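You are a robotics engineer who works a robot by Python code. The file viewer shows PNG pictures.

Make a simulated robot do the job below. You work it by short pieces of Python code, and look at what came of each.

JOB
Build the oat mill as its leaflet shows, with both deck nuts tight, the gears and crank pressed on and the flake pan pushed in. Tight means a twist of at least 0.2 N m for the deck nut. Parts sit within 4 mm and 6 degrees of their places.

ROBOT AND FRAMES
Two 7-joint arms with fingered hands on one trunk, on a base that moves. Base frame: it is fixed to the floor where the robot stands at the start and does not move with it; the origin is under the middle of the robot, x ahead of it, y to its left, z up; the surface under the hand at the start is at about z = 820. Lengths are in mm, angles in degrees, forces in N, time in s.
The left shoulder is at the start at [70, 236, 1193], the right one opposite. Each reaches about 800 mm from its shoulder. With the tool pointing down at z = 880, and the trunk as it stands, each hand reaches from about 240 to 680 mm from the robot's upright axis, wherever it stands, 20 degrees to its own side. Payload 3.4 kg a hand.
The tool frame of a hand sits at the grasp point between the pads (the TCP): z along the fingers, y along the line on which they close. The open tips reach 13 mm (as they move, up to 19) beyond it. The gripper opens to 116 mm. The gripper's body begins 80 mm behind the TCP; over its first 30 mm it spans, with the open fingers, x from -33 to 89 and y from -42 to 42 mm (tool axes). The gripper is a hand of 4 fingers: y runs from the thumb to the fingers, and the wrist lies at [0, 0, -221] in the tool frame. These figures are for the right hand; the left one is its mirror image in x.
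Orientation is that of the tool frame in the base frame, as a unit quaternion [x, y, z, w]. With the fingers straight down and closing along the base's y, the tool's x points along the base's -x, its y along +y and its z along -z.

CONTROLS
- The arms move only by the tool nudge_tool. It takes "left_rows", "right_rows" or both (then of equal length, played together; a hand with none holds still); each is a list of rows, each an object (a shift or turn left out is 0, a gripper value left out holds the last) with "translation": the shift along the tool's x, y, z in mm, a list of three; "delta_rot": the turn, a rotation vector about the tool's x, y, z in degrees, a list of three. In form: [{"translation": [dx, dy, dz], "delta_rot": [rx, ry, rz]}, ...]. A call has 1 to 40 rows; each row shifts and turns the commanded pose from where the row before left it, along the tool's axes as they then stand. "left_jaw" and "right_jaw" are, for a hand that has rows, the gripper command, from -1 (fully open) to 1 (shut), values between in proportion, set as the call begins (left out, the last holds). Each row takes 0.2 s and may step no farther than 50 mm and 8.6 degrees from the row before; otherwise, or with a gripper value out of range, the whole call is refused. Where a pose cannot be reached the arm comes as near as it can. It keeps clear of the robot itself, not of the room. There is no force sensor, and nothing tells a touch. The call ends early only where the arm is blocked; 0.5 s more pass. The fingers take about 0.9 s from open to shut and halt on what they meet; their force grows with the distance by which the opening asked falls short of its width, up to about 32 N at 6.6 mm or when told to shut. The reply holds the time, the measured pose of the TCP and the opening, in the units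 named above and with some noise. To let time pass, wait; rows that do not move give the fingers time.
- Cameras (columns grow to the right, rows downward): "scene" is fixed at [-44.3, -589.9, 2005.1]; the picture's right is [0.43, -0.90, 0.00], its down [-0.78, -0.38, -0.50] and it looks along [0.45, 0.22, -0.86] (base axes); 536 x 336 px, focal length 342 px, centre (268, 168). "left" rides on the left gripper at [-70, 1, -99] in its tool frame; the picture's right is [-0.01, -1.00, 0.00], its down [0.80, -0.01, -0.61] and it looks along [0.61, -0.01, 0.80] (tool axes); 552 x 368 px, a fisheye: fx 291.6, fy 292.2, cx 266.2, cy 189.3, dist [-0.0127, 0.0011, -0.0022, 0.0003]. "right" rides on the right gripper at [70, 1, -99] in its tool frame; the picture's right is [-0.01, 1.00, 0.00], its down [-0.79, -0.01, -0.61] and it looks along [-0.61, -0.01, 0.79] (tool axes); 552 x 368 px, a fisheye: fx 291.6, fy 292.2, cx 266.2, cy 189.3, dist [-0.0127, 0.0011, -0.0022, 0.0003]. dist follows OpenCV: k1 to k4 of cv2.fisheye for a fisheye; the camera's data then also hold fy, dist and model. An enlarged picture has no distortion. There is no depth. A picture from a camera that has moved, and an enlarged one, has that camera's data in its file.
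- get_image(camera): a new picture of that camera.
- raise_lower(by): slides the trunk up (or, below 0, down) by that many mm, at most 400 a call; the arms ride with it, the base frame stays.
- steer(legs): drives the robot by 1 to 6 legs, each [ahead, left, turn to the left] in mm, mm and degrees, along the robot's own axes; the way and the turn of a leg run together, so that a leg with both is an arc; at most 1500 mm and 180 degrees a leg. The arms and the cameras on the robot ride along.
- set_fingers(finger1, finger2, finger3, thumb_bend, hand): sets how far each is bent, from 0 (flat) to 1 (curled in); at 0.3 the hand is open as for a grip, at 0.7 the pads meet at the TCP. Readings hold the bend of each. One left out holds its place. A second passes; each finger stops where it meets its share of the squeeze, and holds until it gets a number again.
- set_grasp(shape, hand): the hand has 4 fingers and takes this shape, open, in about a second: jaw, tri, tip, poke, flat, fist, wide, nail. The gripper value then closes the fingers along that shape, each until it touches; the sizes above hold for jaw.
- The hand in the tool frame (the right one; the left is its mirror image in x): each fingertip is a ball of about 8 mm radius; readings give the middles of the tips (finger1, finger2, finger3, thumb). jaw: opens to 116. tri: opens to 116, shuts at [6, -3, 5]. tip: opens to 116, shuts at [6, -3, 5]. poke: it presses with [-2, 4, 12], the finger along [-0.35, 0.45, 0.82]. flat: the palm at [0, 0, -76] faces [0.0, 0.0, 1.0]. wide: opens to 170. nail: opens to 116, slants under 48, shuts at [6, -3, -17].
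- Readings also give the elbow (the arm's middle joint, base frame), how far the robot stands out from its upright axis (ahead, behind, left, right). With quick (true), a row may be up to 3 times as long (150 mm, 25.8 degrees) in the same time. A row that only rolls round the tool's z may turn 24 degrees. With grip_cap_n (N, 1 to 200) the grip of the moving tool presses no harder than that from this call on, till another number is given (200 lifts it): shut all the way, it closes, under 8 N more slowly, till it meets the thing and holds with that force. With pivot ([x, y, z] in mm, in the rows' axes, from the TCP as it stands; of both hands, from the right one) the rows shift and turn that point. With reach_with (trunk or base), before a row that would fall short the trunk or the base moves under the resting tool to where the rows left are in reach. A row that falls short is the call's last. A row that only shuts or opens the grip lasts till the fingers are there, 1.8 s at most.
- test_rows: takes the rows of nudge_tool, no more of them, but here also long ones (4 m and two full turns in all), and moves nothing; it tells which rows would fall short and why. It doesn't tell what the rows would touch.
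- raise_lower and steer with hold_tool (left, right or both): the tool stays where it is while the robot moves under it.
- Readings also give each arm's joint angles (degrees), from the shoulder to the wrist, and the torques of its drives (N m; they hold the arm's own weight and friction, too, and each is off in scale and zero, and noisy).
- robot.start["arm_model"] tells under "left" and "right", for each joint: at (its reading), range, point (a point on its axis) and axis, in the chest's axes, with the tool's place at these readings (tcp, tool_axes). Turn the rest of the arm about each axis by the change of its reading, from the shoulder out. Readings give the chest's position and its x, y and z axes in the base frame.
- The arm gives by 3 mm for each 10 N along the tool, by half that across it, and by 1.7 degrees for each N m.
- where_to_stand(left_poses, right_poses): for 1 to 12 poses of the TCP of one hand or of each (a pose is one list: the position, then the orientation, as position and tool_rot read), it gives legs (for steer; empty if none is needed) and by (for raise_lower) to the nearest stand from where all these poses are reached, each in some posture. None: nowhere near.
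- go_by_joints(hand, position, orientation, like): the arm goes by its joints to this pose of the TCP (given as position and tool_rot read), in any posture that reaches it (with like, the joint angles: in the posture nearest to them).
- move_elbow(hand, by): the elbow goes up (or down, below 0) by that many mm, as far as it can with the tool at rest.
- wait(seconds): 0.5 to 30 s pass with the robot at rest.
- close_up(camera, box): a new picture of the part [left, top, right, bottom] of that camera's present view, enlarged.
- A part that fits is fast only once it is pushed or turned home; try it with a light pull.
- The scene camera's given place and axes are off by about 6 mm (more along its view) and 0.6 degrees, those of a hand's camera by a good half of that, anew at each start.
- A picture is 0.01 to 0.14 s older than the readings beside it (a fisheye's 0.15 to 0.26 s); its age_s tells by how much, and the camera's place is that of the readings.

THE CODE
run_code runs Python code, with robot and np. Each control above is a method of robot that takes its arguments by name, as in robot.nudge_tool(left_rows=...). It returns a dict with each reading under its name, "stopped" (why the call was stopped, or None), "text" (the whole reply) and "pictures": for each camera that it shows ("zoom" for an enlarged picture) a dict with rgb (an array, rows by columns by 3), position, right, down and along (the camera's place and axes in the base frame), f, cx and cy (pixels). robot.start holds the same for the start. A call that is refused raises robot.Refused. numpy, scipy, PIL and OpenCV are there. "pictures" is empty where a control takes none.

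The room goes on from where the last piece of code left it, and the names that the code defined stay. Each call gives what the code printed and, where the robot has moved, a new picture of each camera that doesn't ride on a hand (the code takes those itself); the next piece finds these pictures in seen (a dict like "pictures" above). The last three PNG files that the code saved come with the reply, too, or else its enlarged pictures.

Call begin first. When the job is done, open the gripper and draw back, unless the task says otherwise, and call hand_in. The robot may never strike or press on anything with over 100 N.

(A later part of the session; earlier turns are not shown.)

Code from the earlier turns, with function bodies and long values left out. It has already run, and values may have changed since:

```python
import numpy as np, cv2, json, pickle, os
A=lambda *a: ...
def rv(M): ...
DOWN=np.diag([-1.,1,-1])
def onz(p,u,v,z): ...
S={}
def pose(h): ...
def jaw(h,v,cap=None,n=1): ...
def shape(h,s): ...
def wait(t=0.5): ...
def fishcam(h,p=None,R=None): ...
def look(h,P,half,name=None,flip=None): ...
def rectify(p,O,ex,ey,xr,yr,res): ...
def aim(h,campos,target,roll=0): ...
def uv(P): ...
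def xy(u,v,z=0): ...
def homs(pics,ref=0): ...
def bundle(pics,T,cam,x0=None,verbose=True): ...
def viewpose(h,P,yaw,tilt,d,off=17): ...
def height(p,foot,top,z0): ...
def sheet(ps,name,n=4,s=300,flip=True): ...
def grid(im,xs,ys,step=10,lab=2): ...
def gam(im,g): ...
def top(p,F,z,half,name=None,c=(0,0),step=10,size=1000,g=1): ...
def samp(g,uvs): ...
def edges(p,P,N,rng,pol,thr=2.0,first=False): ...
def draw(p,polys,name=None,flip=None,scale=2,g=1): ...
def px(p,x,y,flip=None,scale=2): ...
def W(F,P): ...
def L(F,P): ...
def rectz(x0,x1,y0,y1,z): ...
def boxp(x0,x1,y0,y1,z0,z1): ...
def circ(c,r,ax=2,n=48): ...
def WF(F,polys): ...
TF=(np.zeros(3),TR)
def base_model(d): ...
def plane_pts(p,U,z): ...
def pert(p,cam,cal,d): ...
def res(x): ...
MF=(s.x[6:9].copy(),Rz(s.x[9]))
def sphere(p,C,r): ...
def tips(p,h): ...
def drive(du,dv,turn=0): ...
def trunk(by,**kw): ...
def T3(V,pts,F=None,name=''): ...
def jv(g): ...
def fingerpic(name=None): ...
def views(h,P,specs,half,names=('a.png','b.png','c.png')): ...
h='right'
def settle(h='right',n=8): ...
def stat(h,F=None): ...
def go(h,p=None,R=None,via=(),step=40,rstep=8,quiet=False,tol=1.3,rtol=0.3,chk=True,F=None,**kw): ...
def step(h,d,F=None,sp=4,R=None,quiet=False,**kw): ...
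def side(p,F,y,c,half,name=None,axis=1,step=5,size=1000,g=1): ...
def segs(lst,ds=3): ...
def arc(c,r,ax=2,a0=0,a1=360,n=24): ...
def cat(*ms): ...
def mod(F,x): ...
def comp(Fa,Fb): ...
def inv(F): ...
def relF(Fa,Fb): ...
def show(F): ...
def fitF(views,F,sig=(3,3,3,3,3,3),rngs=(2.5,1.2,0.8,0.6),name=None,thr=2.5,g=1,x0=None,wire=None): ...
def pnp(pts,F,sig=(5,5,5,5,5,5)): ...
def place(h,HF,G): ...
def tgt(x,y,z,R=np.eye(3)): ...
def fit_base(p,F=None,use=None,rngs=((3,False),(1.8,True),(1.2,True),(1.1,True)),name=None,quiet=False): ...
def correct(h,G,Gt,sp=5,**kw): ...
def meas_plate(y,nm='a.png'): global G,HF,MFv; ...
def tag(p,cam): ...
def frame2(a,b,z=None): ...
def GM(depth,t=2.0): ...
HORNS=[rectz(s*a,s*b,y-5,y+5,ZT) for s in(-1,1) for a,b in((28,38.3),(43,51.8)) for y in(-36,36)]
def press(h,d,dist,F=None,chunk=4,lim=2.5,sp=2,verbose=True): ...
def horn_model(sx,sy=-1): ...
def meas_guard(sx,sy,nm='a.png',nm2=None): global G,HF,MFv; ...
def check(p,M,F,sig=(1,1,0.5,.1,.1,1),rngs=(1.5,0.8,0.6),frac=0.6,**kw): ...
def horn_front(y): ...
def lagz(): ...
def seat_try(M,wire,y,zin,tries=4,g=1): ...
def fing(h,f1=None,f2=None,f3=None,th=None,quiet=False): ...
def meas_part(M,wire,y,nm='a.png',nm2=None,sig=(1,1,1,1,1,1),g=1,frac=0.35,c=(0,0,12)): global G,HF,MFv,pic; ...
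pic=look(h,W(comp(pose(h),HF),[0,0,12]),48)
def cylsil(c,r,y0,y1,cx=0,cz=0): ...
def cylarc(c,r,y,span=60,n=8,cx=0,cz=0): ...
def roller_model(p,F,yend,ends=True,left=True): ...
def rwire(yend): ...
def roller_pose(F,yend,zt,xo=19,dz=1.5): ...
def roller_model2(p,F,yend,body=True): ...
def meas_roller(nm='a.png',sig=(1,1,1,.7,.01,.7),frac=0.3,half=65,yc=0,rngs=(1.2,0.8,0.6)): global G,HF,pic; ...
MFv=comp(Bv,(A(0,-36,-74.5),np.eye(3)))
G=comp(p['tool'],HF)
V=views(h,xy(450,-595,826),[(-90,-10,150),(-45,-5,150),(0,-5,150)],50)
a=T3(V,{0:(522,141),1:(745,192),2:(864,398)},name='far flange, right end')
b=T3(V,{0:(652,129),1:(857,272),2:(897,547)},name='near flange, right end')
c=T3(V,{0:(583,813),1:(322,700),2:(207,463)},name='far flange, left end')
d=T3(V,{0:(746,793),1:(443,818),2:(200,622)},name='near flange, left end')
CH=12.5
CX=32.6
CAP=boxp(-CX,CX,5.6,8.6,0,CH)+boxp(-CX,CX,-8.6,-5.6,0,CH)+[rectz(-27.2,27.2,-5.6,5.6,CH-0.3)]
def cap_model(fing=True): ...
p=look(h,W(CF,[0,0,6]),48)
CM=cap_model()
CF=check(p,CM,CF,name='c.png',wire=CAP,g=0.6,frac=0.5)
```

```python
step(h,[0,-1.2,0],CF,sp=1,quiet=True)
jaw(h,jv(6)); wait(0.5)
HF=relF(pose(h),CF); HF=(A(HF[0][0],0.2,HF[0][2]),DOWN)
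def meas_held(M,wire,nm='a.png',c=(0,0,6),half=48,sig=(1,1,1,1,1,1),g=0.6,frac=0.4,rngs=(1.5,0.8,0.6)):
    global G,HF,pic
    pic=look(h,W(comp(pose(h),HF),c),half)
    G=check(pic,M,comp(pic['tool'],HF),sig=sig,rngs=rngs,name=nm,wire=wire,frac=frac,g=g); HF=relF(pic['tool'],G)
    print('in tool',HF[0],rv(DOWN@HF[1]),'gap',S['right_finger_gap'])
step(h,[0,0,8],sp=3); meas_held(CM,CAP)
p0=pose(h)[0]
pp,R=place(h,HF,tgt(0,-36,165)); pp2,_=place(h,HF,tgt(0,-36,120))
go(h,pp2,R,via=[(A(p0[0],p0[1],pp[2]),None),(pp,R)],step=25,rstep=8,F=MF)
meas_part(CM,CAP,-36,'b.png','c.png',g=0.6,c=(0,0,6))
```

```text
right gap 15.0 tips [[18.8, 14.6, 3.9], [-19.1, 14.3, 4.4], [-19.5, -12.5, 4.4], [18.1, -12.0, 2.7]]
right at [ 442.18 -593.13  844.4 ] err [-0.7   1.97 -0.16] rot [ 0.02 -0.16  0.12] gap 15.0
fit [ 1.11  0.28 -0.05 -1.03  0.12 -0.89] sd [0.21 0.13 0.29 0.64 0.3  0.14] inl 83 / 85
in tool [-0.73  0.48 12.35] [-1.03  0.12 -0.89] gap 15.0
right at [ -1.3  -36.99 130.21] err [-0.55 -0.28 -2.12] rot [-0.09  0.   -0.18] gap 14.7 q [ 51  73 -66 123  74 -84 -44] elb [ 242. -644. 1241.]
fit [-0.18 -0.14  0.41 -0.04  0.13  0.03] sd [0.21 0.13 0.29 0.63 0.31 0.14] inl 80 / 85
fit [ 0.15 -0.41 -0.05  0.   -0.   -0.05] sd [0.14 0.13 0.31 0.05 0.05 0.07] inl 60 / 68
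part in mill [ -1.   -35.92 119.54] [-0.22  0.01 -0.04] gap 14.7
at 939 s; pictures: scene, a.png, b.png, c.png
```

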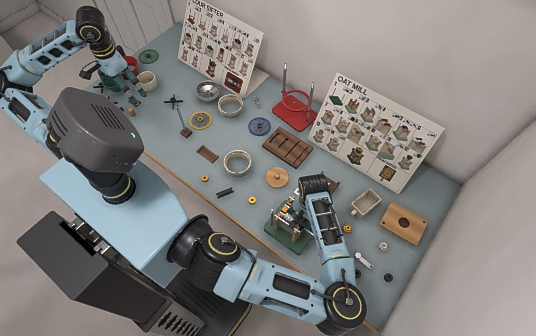

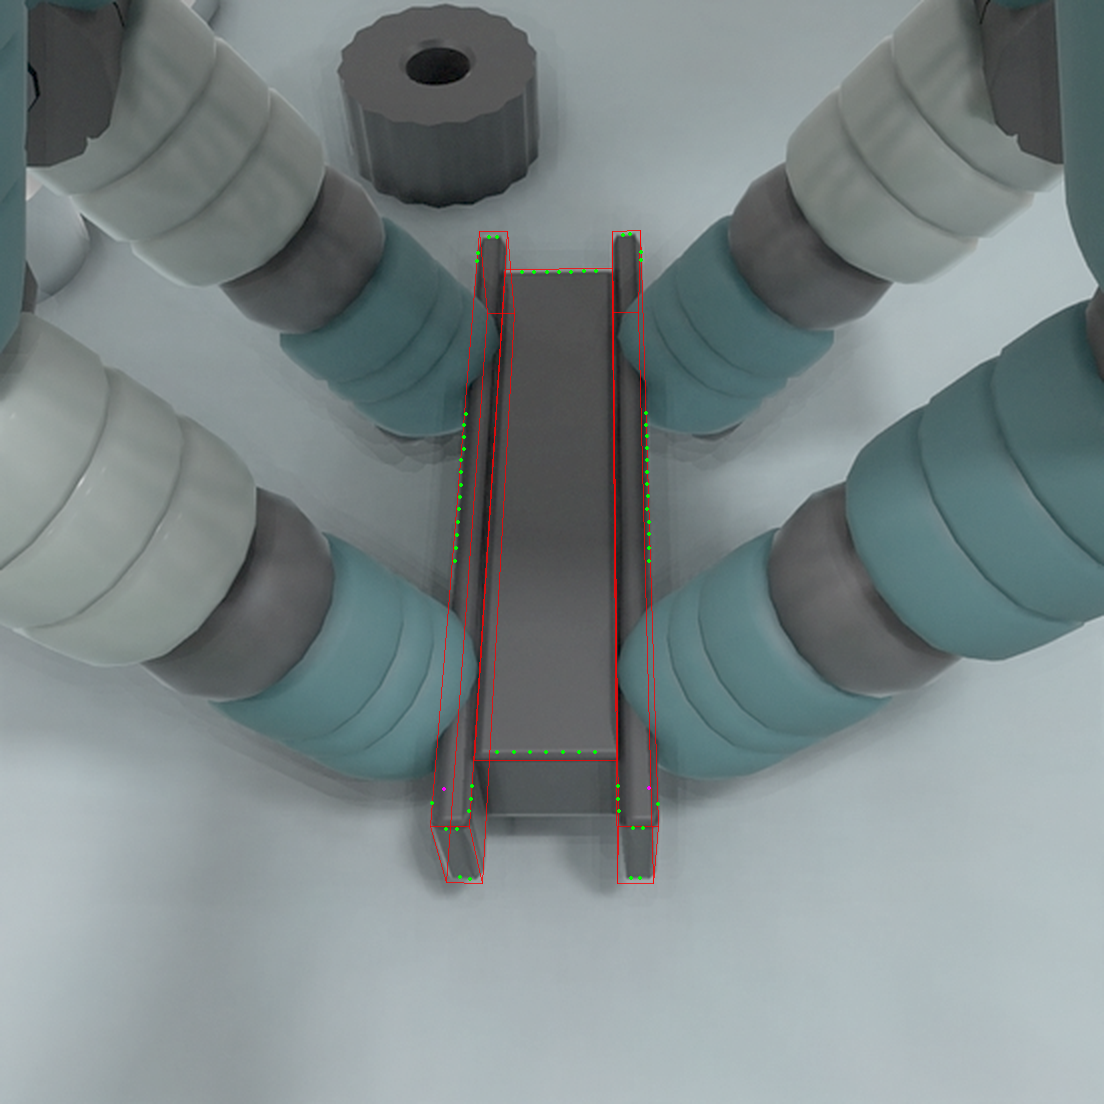

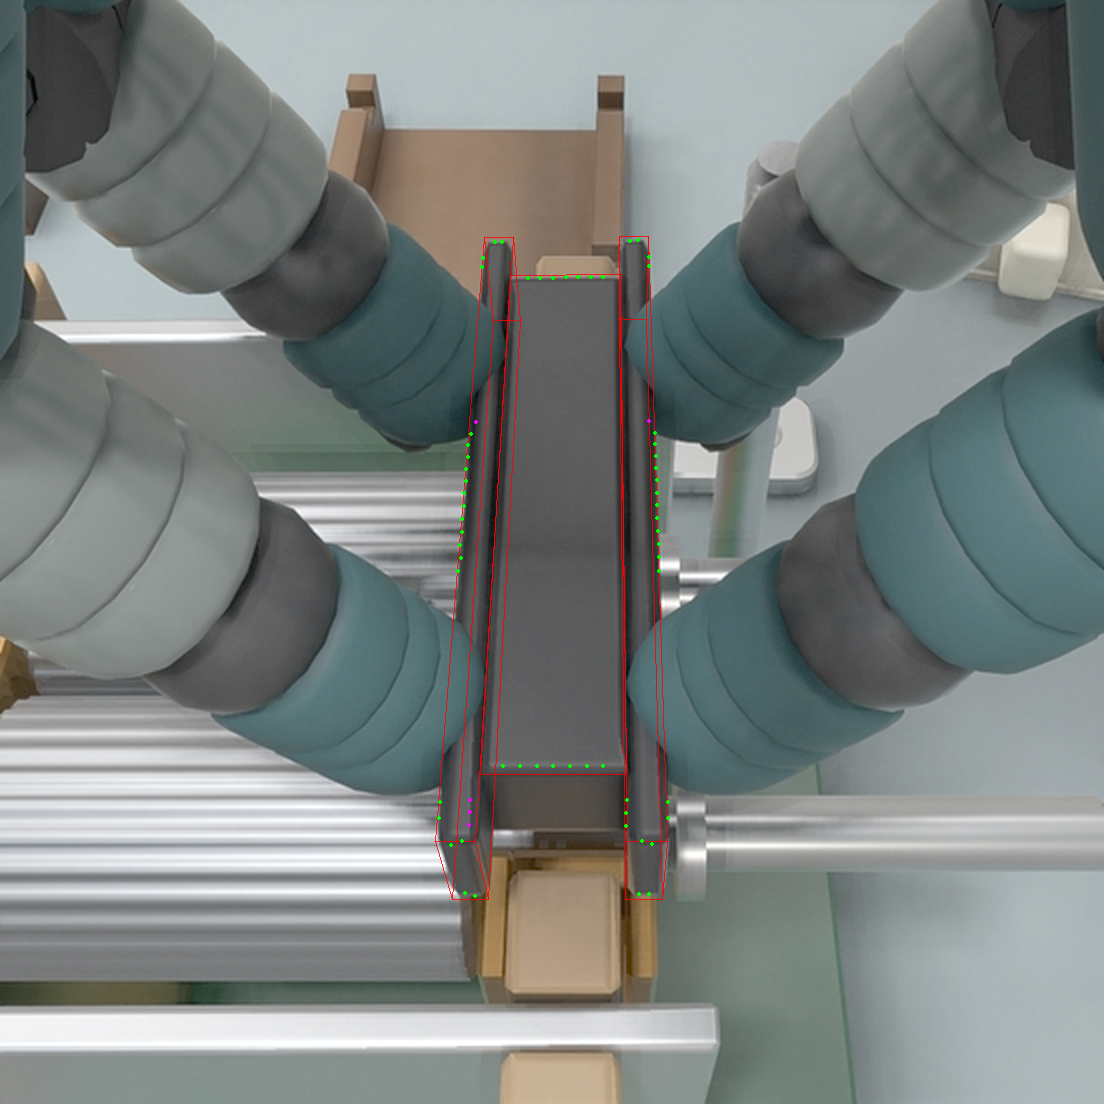

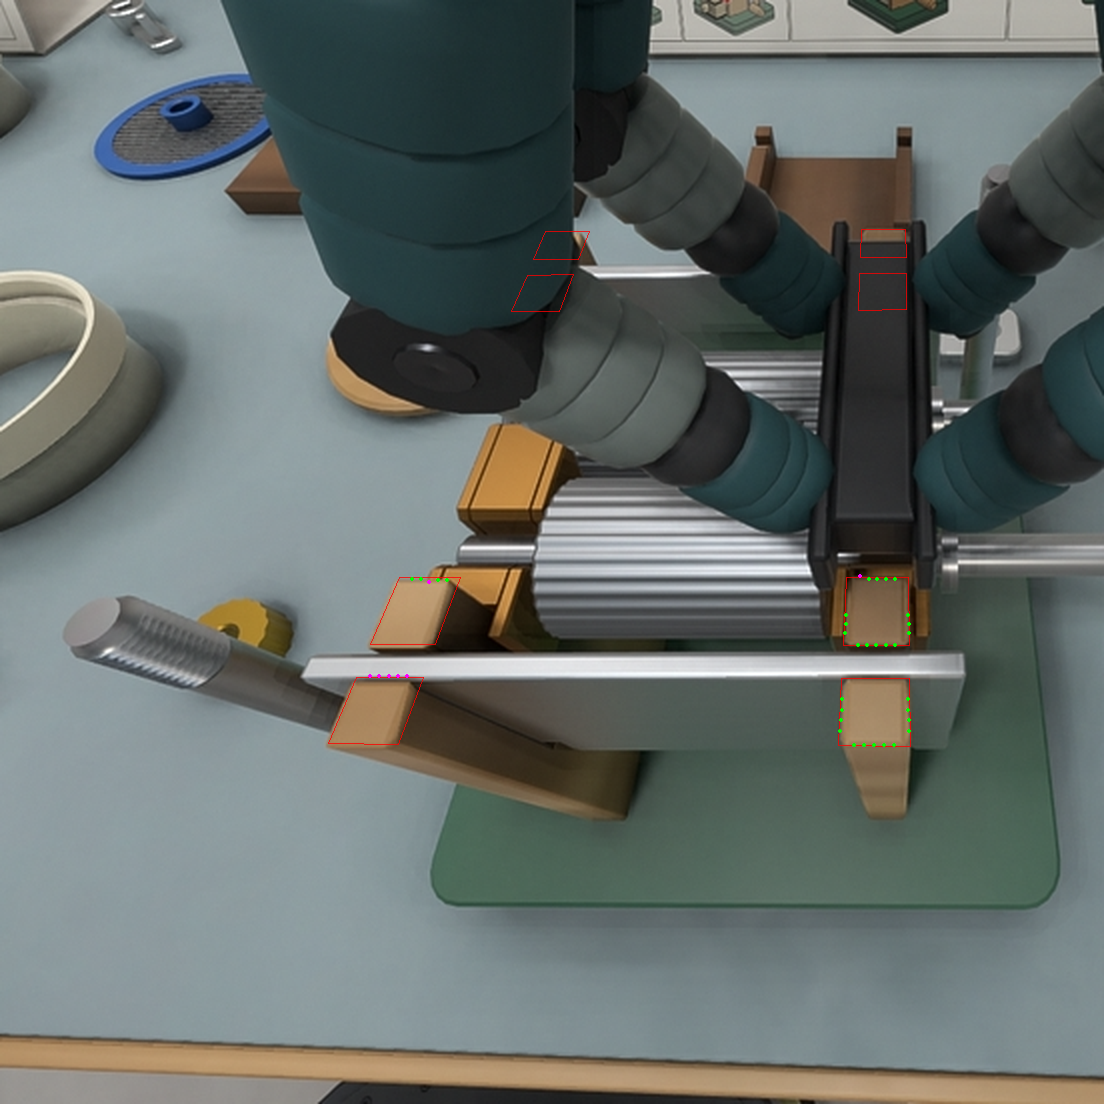

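```python
correct(h,G,comp(MFv,(A(0,-36,113),np.eye(3))),sp=3)
meas_part(CM,CAP,-36,'a.png',g=0.6,c=(0,0,6))
print(seat_try(CM,CAP,-36,110,tries=3,g=0.6))
```

```text
fit [-0.02 -0.11  0.25 -0.18 -0.06  0.02] sd [0.22 0.13 0.3  0.62 0.32 0.15] inl 77 / 85
fit [ 0.41 -0.3  -0.14  0.   -0.   -0.03] sd [0.14 0.13 0.32 0.05 0.05 0.08] inl 55 / 68
part in mill [  0.37 -36.04 112.27] [-0.4  -0.04  0.03] gap 14.7
right at [ -0.89 -36.5  119.51] err [-0.77  0.29 -1.51] rot [-0.31 -0.01 -0.22] gap 14.4
fit [ 0.29 -0.23 -0.47  0.32 -0.33 -0.19] sd [0.22 0.14 0.29 0.64 0.31 0.18] inl 77 / 85
fit [ 1.03 -0.5   0.2   0.01  0.   -0.13] sd [0.15 0.13 0.33 0.05 0.05 0.08] inl 50 / 68
part in mill [ -1.   -35.79 107.27] [-0.09 -0.38 -0.25] gap 14.4
True
at 944 s; pictures: scene, a.png
```

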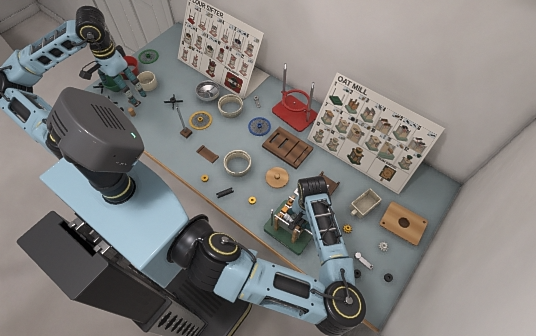

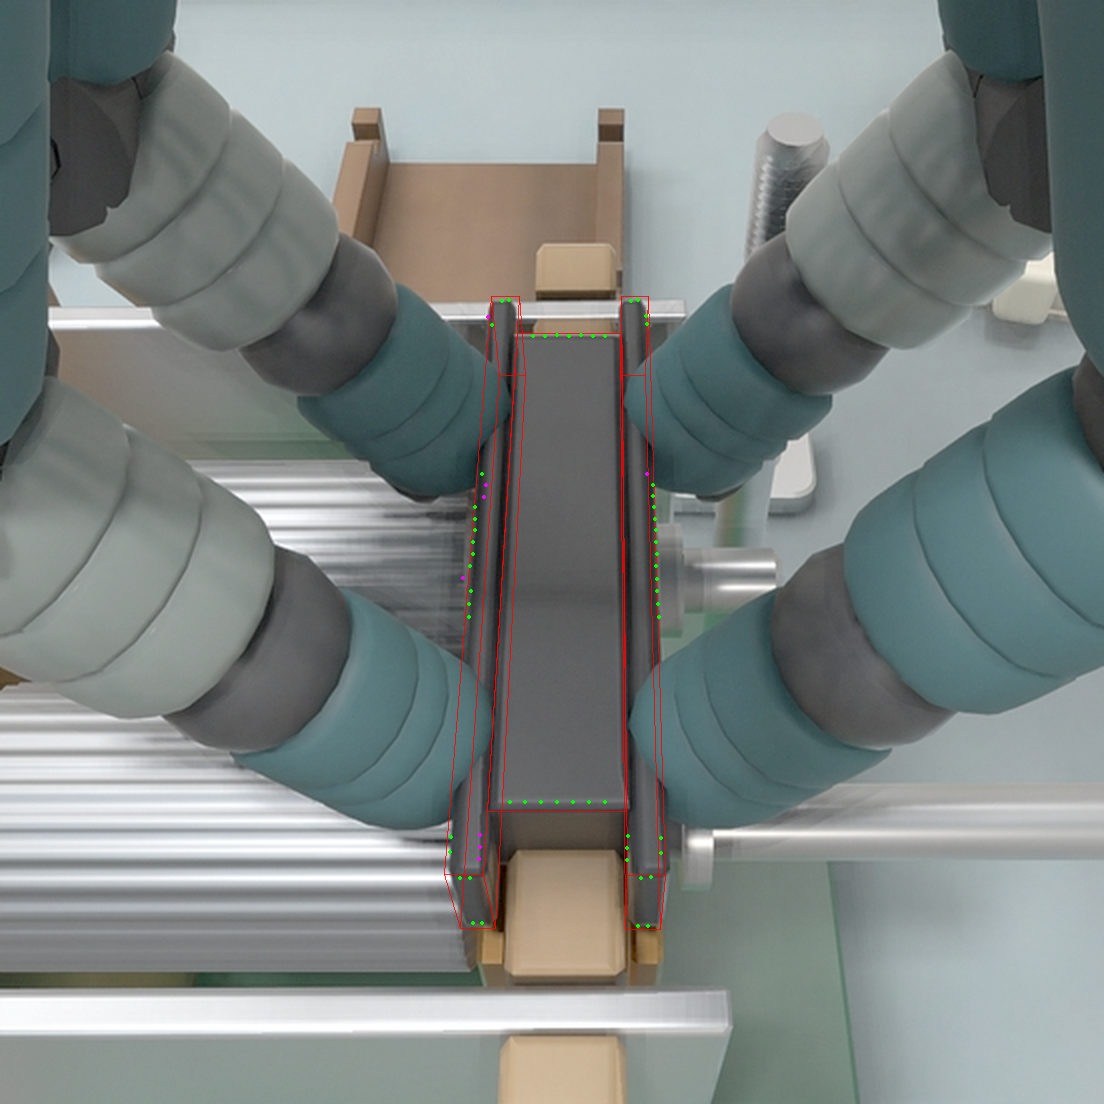

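```python
press(h,[0,0,-1],3.5,chunk=2,lim=2,sp=1)
jaw(h,jv(26)); wait(0.5)
step(h,[0,0,35],MF,sp=8)
p=look(h,W(MF,[0,-30,105]),55); draw(p,(WF(tgt(0,-36,97),CAP),WF(MF,HORNS)),'a.png',g=0.6)
shape(h,'jaw')
go(h,W(MF,[0,0,200]),None,quiet=True)
go(h,xy(440,-101,1030),None,quiet=True)
V=views(h,xy(436,-101,830),[(0,-5,200)],60,names=('b.png',))
```

```text
pressed 3.5 lags [-1.2, -1.0]
right at [ -2.17 -34.72 115.61] err [-2.06  2.07 -1.91] rot [-0.31 -0.02  0.36] gap 14.9
right gap 22.6 tips [[18.4, 19.0, 3.7], [-19.2, 19.1, 4.0], [-18.7, -19.4, 5.3], [19.6, -17.8, 4.3]]
right at [ -3.18 -36.77 149.41] err [-3.07  0.03 -3.11] rot [-0.31 -0.02  0.36] gap 27.2
right at [ 443.99 -101.41  918.4 ] err [ 0.91 -0.74  0.57] rot [0.29 0.04 0.04] gap 115.5 q [ 59   8 -86  91  64 -90  -9] elb [ 389. -400. 1156.]
at 961 s; pictures: scene, a.png, b.png
```

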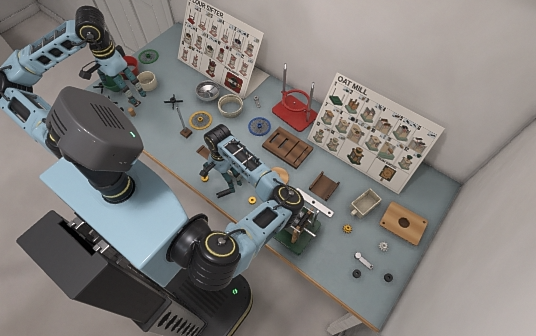

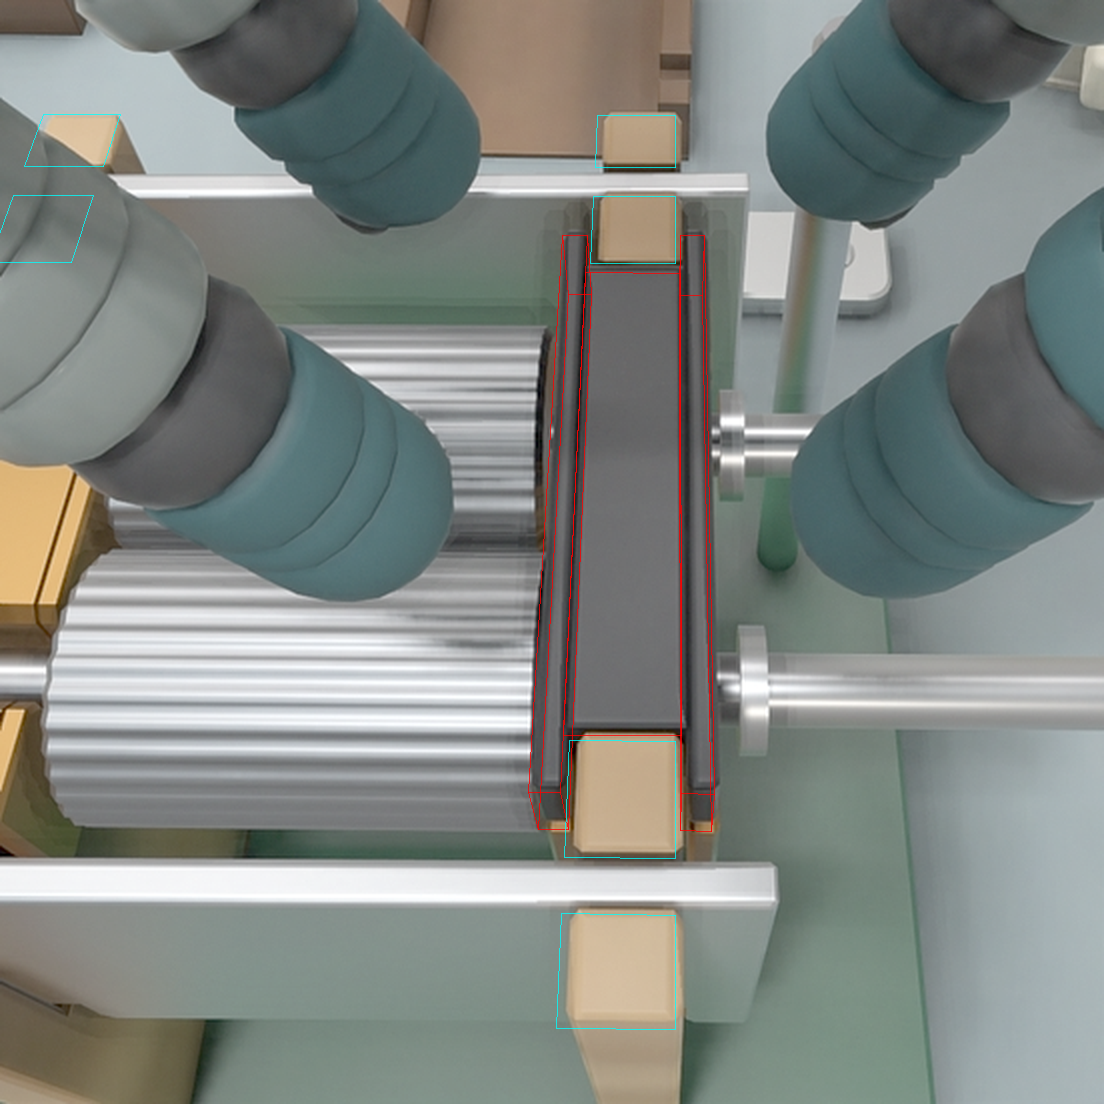

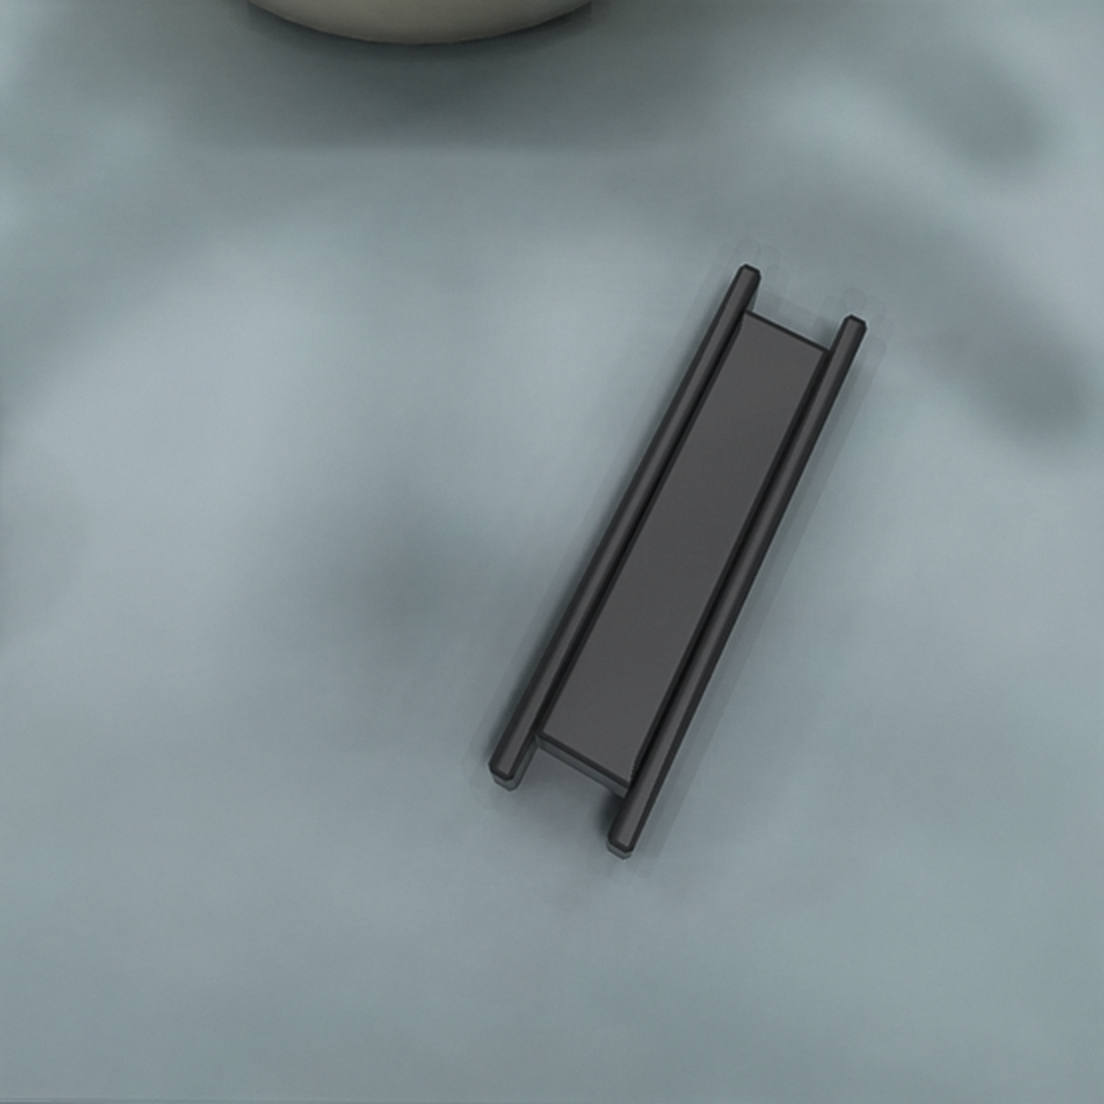

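```python
p=V[0]
a,b,c,d=[onz(*px(p,*q),836.5) for q in [(749,271),(855,322),(504,770),(622,843)]]
CF=frame2((c+d)/2,(a+b)/2,824); print(show(relF(TF,CF)),L(CF,[a,b,c,d]))
CF=fitF([(p,cap_model(False))],CF,sig=(1,1,.5,.1,.1,1),rngs=(1.2,0.8,0.6))
jaw(h,jv(34))
go(h,W(CF,[0,0,40]),CF[1]@DOWN)
go(h,W(CF,[0,0,12.3]),CF[1]@DOWN,step=10,tol=0.8)
p=look(h,W(CF,[0,0,6]),48)
CF=check(p,CM,CF,name='a.png',wire=CAP,g=0.6,frac=0.6); HF=relF(p['tool'],CF); print(show(HF))
if abs(HF[0][1])>0.7: step(h,[0,HF[0][1],0],CF,sp=1,quiet=True)
jaw(h,jv(6)); wait(0.5)
HF=relF(pose(h),CF); HF=(A(HF[0][0],0.2,HF[0][2]),DOWN)
step(h,[0,0,8],sp=3); meas_held(CM,CAP,'b.png')
```

```text
[ 427.91 -116.81  824.  ] [  0.     0.   -28.05] [[ 31.73   7.14  12.5 ]
 [ 31.67  -7.14  12.5 ]
 [-31.56   7.06  12.5 ]
 [-31.84  -7.06  12.5 ]]
fit [-0.16  0.09  0.89  0.   -0.03 -0.39] sd [0.06 0.03 0.22 0.1  0.1  0.08] inl 133 / 135
right gap 34.1 tips [[19.0, 24.5, 4.2], [-18.6, 23.9, 4.5], [-18.8, -24.0, 4.5], [19.5, -25.2, 4.7]]
right at [ 426.65 -114.6   866.1 ] err [-1.14  2.05  1.21] rot [ 0.27  0.05 -0.16] gap 34.7 q [ 51  11 -89  94  51 -86  22] elb [ 366. -417. 1127.]
right at [ 426.95 -116.99  837.3 ] err [-0.85 -0.33  0.11] rot [ 0.02  0.02 -0.16] gap 34.7 q [ 49  10 -91  90  49 -82  21] elb [ 361. -412. 1115.]
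fit [-0.69  0.54 -1.81 -0.    0.05 -0.01] sd [0.11 0.05 0.16 0.1  0.09 0.13] inl 84 / 85
[-0.04  0.56 14.98] [  0.28 179.96  -0.12]
right gap 16.9 tips [[19.3, 14.5, 4.0], [-19.6, 13.6, 4.0], [-18.0, -14.6, 4.3], [19.0, -11.6, 2.5]]
right at [ 427.18 -117.55  844.6 ] err [-0.63 -0.9  -0.59] rot [ 0.01  0.02 -0.16] gap 11.9
fit [ 0.21 -1.01  0.48  0.43  0.16 -0.61] sd [0.48 0.21 0.76 0.97 0.93 0.85] inl 13 / 85
Traceback (most recent call last):
  File "code137", line 13, in <module>
    step(h,[0,0,8],sp=3); meas_held(CM,CAP,'b.png')
                          ~~~~~~~~~^^^^^^^^^^^^^^^^
  File "code134", line 7, in meas_held
    G=check(pic,M,comp(pic['tool'],HF),sig=sig,rngs=rngs,name=nm,wire=wire,frac=frac,g=g); HF=relF(pic['tool'],G)
  File "code76", line 10, in check
    if a<frac*n: raise RuntimeError('part not where expected')
                 ^^^^^^^^^^^^^^^^^^^^^^^^^^^^^^^^^^^^^^^^^^^^^
RuntimeError: part not where expected
at 972 s; pictures: scene, a.png, b.png
```

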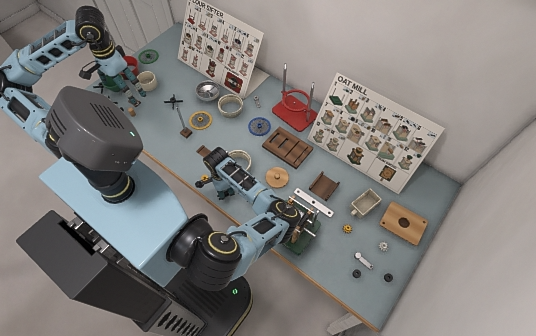

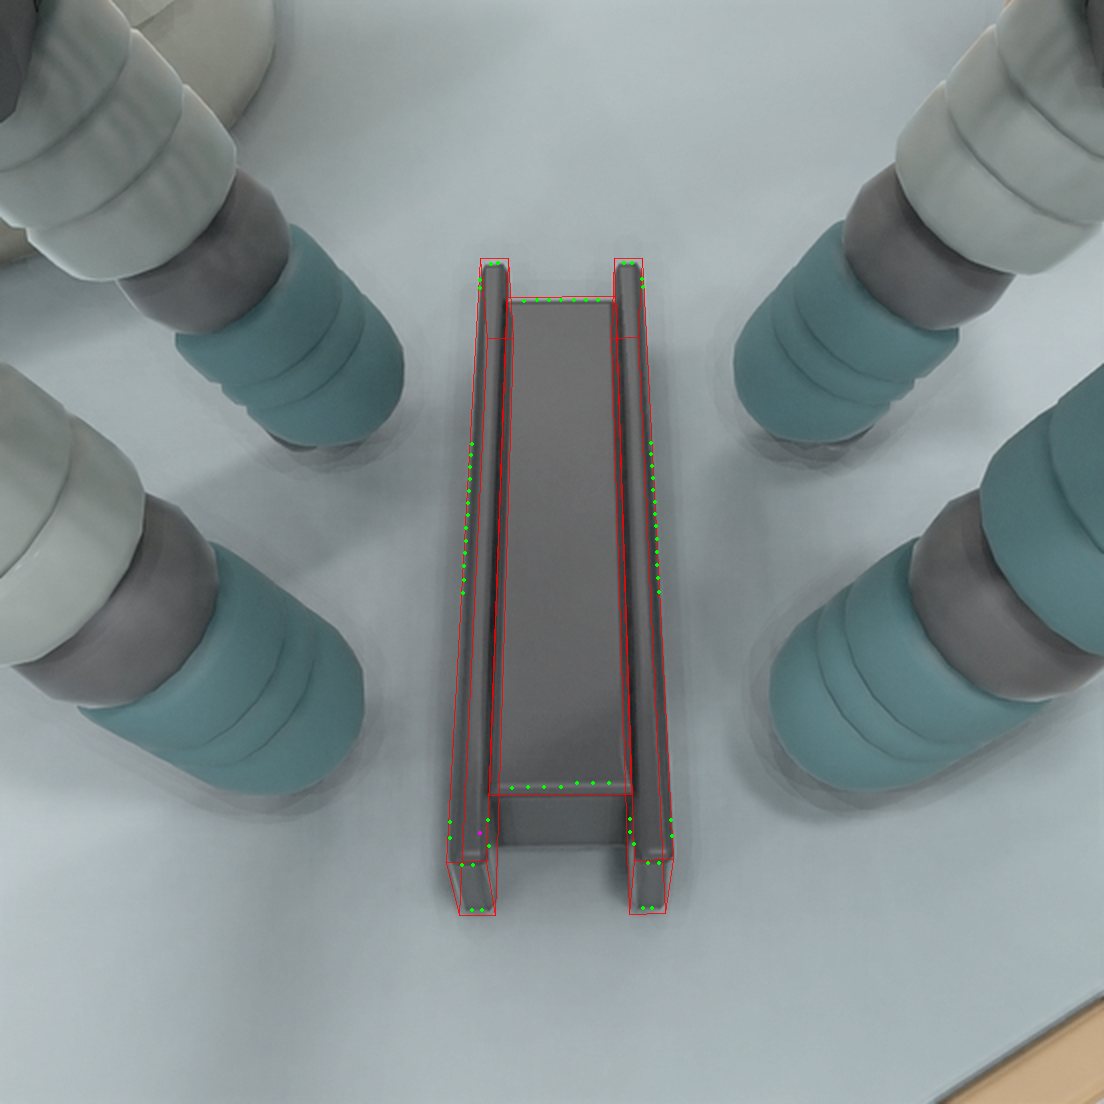

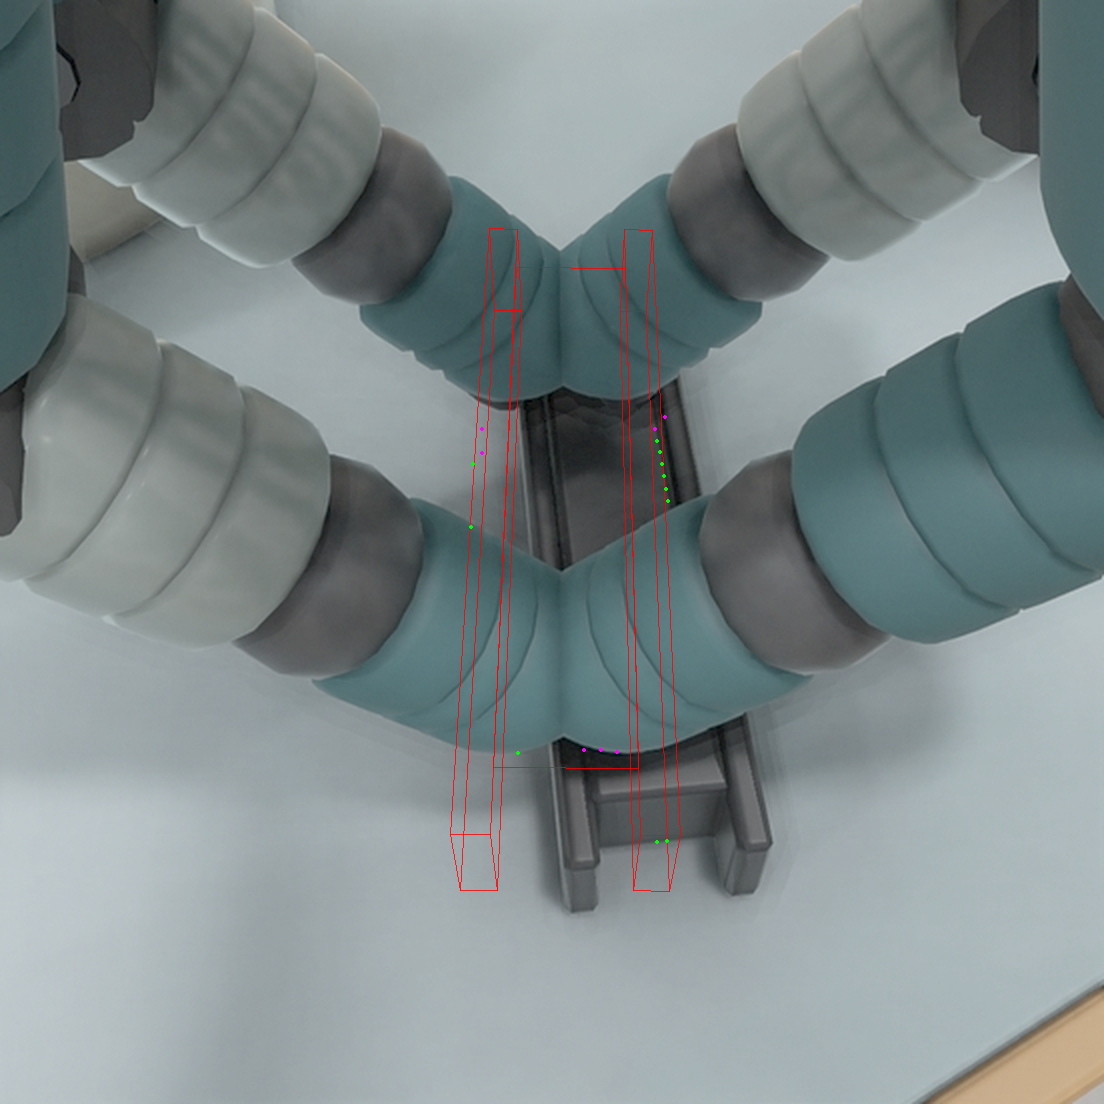

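```python
step(h,[0,0,15],sp=5,quiet=True); jaw(h,jv(40)); wait(0.5)
p=look(h,W(CF,[0,-5,6]),52,'a.png'); print(L(CF,p['tool'][0]))
```

```text
right gap 38.3 tips [[19.3, 27.8, 5.4], [-19.2, 27.6, 5.0], [-19.7, -26.8, 5.4], [18.6, -28.3, 4.3]]
[ 0.96 -0.87 36.31]
at 975 s; pictures: scene, a.png
```

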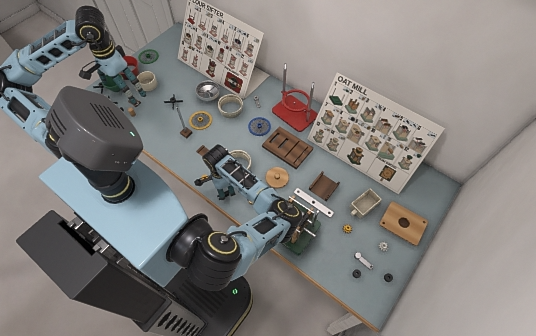

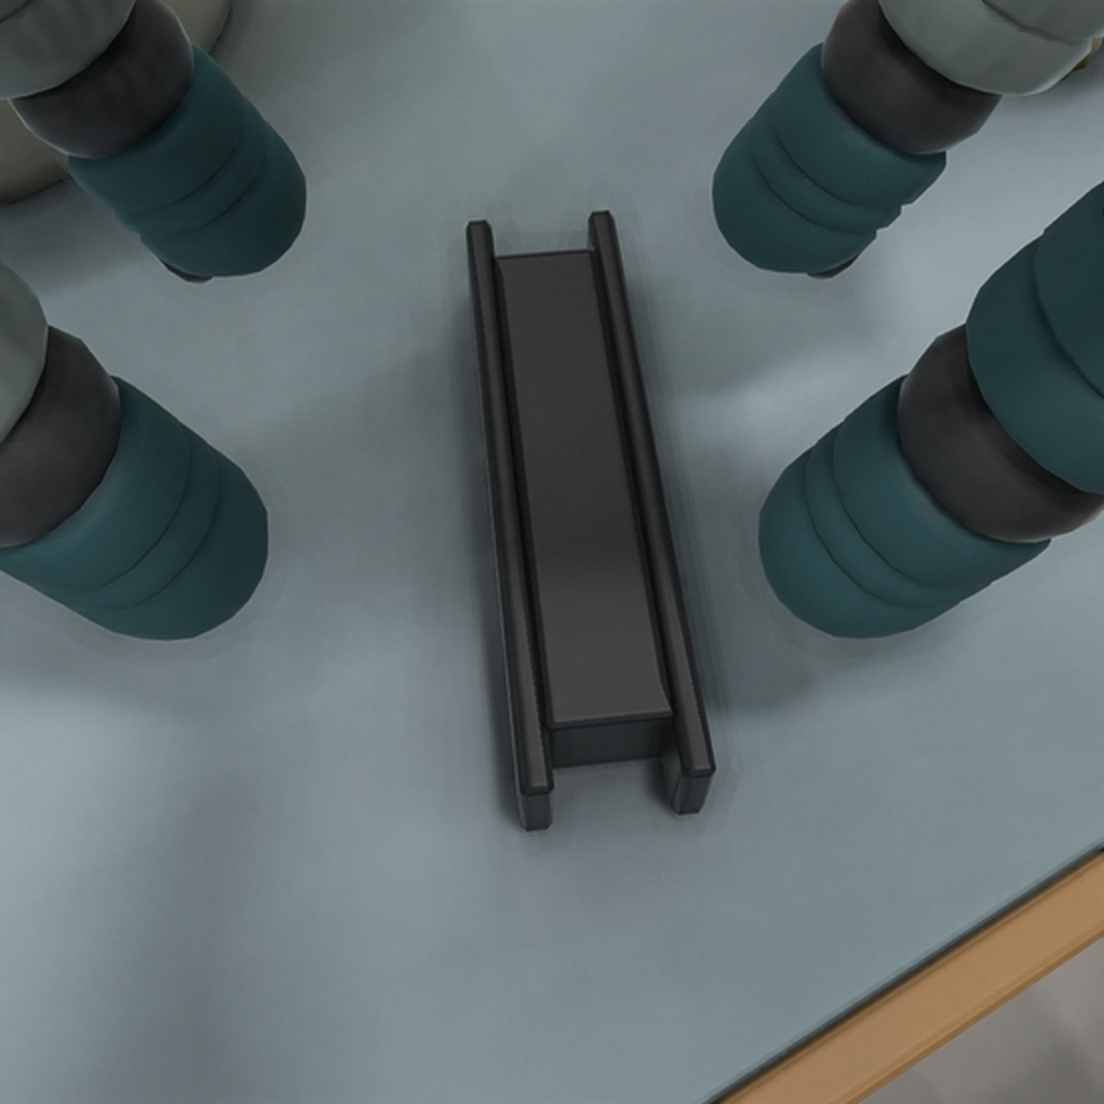

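```python
a,b,c,d=[onz(*px(p,*q),836) for q in [(478,226),(601,217),(538,783),(701,765)]]
CF=frame2((c+d)/2,(a+b)/2,823.3); print(L(CF,[a,b,c,d]))
CF=fitF([(p,cap_model(False))],CF,sig=(1,1,.5,.1,.1,1),rngs=(1.2,0.8,0.6))
go(h,W(CF,[0,0,11.5]),CF[1]@DOWN,via=[(W(CF,[0,0,30]),CF[1]@DOWN)],step=10,tol=0.8)
for i in range(2):
    p=look(h,W(CF,[0,0,6]),48)
    CF=check(p,CM,CF,name='a.png',wire=CAP,g=0.6,frac=0.6); HF=relF(p['tool'],CF); print(show(HF))
    if abs(HF[0][1])<0.8 and HF[0][2]<12.0: break
    step(h,[0,HF[0][1],11.3-HF[0][2]],CF,sp=1,quiet=True)
jaw(h,jv(6)); wait(0.5)
HF=relF(pose(h),CF); HF=(A(HF[0][0],0.2,HF[0][2]),DOWN)
step(h,[0,0,8],sp=3); meas_held(CM,CAP,'b.png')
```

```text
[[ 31.4    7.07  12.7 ]
 [ 31.25  -7.07  12.7 ]
 [-31.33   7.1   12.7 ]
 [-31.32  -7.1   12.7 ]]
fit [ 0.52  0.06 -0.21  0.01 -0.03 -0.18] sd [0.1  0.04 0.17 0.1  0.1  0.09] inl 128 / 135
right at [ 424.63 -120.96  833.7 ] err [-1.08  1.65 -0.89] rot [ 0.08 -0.12  0.18] gap 39.2 q [ 49  11 -92  90  49 -82  15] elb [ 359. -415. 1116.]
fit [-0.98 -0.19 -0.48 -0.   -0.   -0.28] sd [0.11 0.05 0.16 0.1  0.09 0.15] inl 82 / 85
[-0.51 -1.03 11.86] [   0.61 -179.98   -0.27]
fit [ 1.07 -0.1   0.52 -0.   -0.03  0.17] sd [0.11 0.05 0.16 0.1  0.09 0.15] inl 82 / 85
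[-0.04 -0.19 11.6 ] [   0.62 -179.93   -0.27]
right gap 15.1 tips [[19.3, 14.4, 4.3], [-19.0, 13.8, 4.2], [-18.6, -12.6, 3.8], [19.8, -13.1, 2.8]]
right at [ 424.54 -122.    840.8 ] err [-0.75  1.56 -1.22] rot [ 0.21 -0.22  0.18] gap 15.5
fit [-0.08  0.3  -0.1  -1.26 -0.07 -0.77] sd [0.21 0.13 0.28 0.65 0.3  0.15] inl 81 / 85
in tool [-0.22  0.5  11.07] [-1.26 -0.07 -0.77] gap 15.5
at 982 s; pictures: scene, a.png, b.png
```

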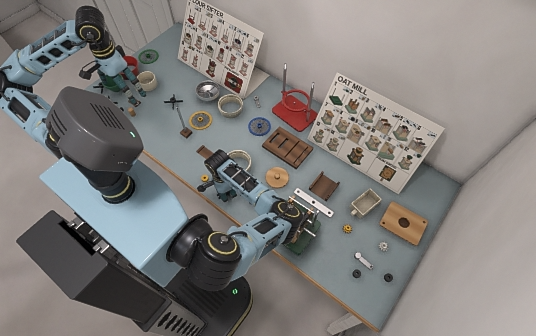

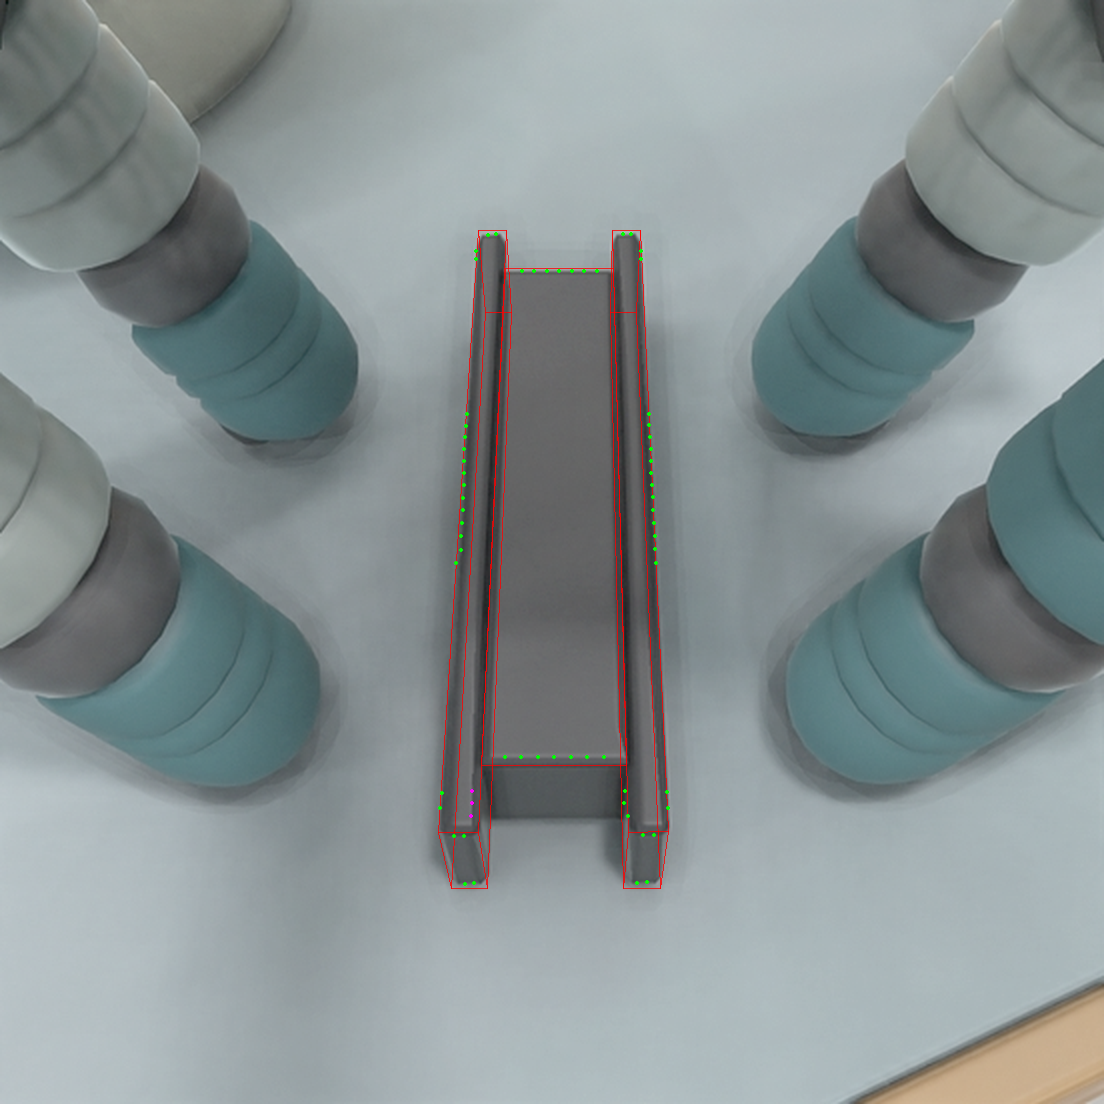

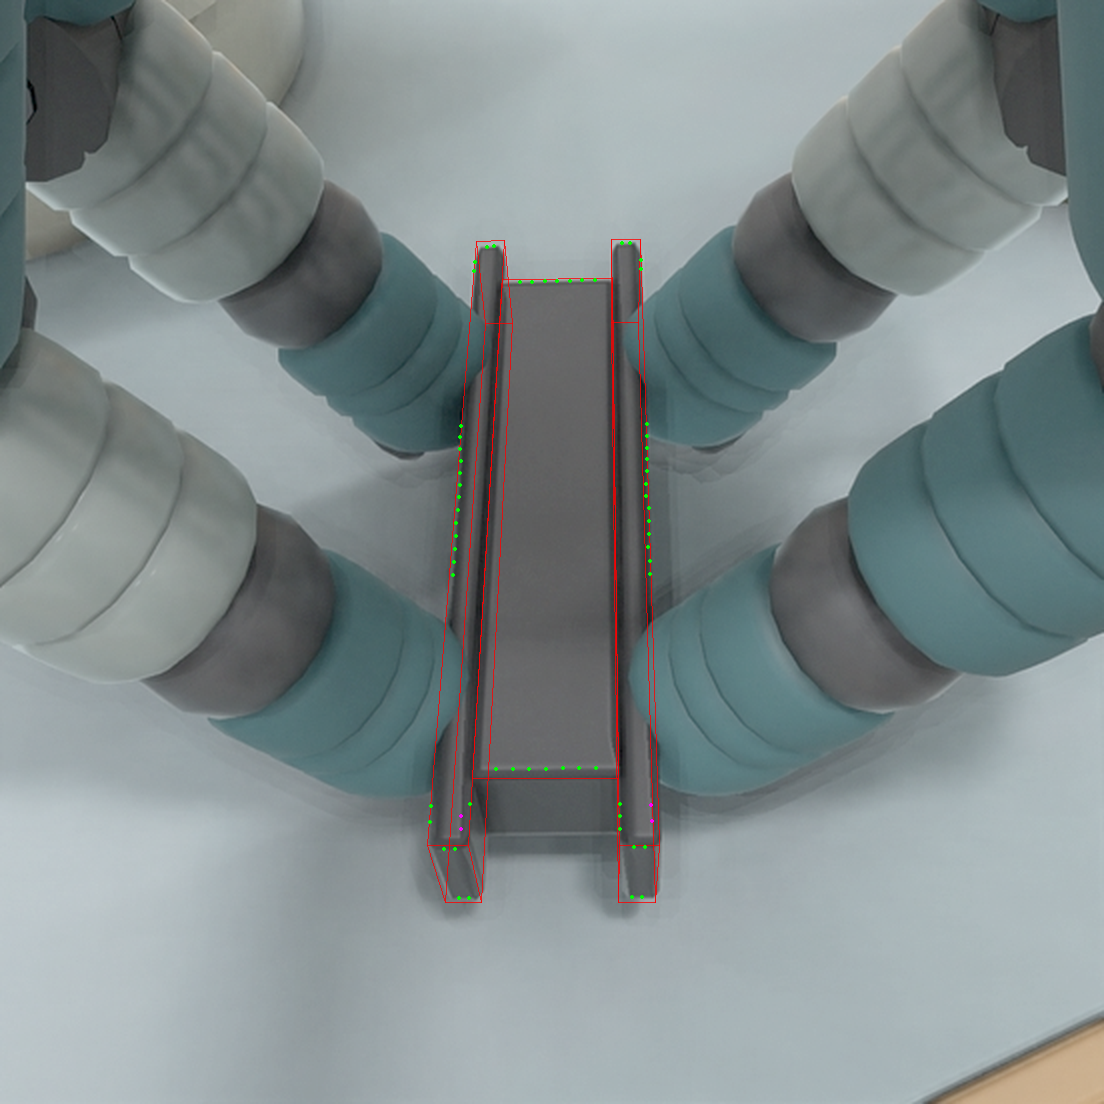

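```python
p0=pose(h)[0]
pp,R=place(h,HF,tgt(0,36,170)); pp2,_=place(h,HF,tgt(0,36,120))
go(h,pp2,R,via=[(A(p0[0],p0[1],pp[2]),None),(pp,R)],step=25,rstep=8,F=MF)
meas_part(CM,CAP,36,'a.png',g=0.6,c=(0,0,6))
correct(h,G,comp(MFv,(A(0,36,113),np.eye(3))),sp=3)
meas_part(CM,CAP,36,'a.png',g=0.6,c=(0,0,6))
print(seat_try(CM,CAP,36,110,tries=3,g=0.6))
```

```text
right at [  0.29  36.23 131.31] err [0.49 0.97 0.26] rot [-0.13 -0.16 -0.18] gap 15.5 q [ 63  62 -79 123  73 -85 -31] elb [ 294. -618. 1232.]
fit [-0.38 -0.14  0.64  0.1   0.39 -0.06] sd [0.2  0.13 0.28 0.62 0.31 0.15] inl 79 / 85
fit [ 0.74  0.89 -0.25 -0.02  0.    0.16] sd [0.14 0.13 0.32 0.05 0.05 0.07] inl 44 / 68
part in mill [  0.    35.43 121.17] [ 0.12  0.31 -0.42] gap 15.5
fit [ 0.14 -0.26  0.12  0.47 -0.07  0.49] sd [0.21 0.13 0.28 0.63 0.31 0.15] inl 80 / 85
fit [ 0.36  0.18 -0.48 -0.02 -0.    0.22] sd [0.14 0.13 0.33 0.05 0.05 0.07] inl 52 / 68
part in mill [  0.18  35.75 114.18] [0.56 0.24 0.66] gap 15.4
right at [ -0.12  36.76 118.41] err [0.32 0.67 2.21] rot [-0.    0.35 -0.01] gap 15.4
fit [ 0.17 -0.12  0.64 -0.4  -1.2  -0.21] sd [0.22 0.16 0.29 0.81 0.35 0.16] inl 67 / 85
fit [ 0.98  0.96  0.35 -0.01  0.    0.13] sd [0.15 0.13 0.3  0.05 0.05 0.07] inl 49 / 68
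part in mill [ -0.73  35.83 108.8 ] [ 0.1  -0.99  0.4 ] gap 15.4
right at [  0.18  37.74 118.71] err [-0.32  1.45  2.5 ] rot [ 0.01  0.23 -0.01] gap 15.4
fit [ 0.02 -0.1  -0.03 -0.48 -0.15 -0.01] sd [0.21 0.16 0.29 0.8  0.34 0.17] inl 64 / 85
fit [ 1.19  1.74  0.13  0.    0.   -0.17] sd [0.14 0.13 0.31 0.05 0.05 0.07] inl 50 / 68
part in mill [ -0.7   36.16 108.74] [-0.35 -1.16  0.77] gap 15.4
right at [  1.99  37.9  119.01] err [0.57 1.81 2.5 ] rot [-0.    0.35 -0.01] gap 15.3
fit [-0.28  0.08 -0.96  0.66  1.25 -0.27] sd [0.21 0.14 0.3  0.68 0.32 0.15] inl 71 / 85
fit [ 0.56  1.3  -0.04 -0.02 -0.    0.23] sd [0.16 0.13 0.36 0.05 0.05 0.07] inl 46 / 68
part in mill [  1.24  36.51 108.02] [0.29 0.17 0.04] gap 15.3
True
at 997 s; pictures: scene, a.png
```

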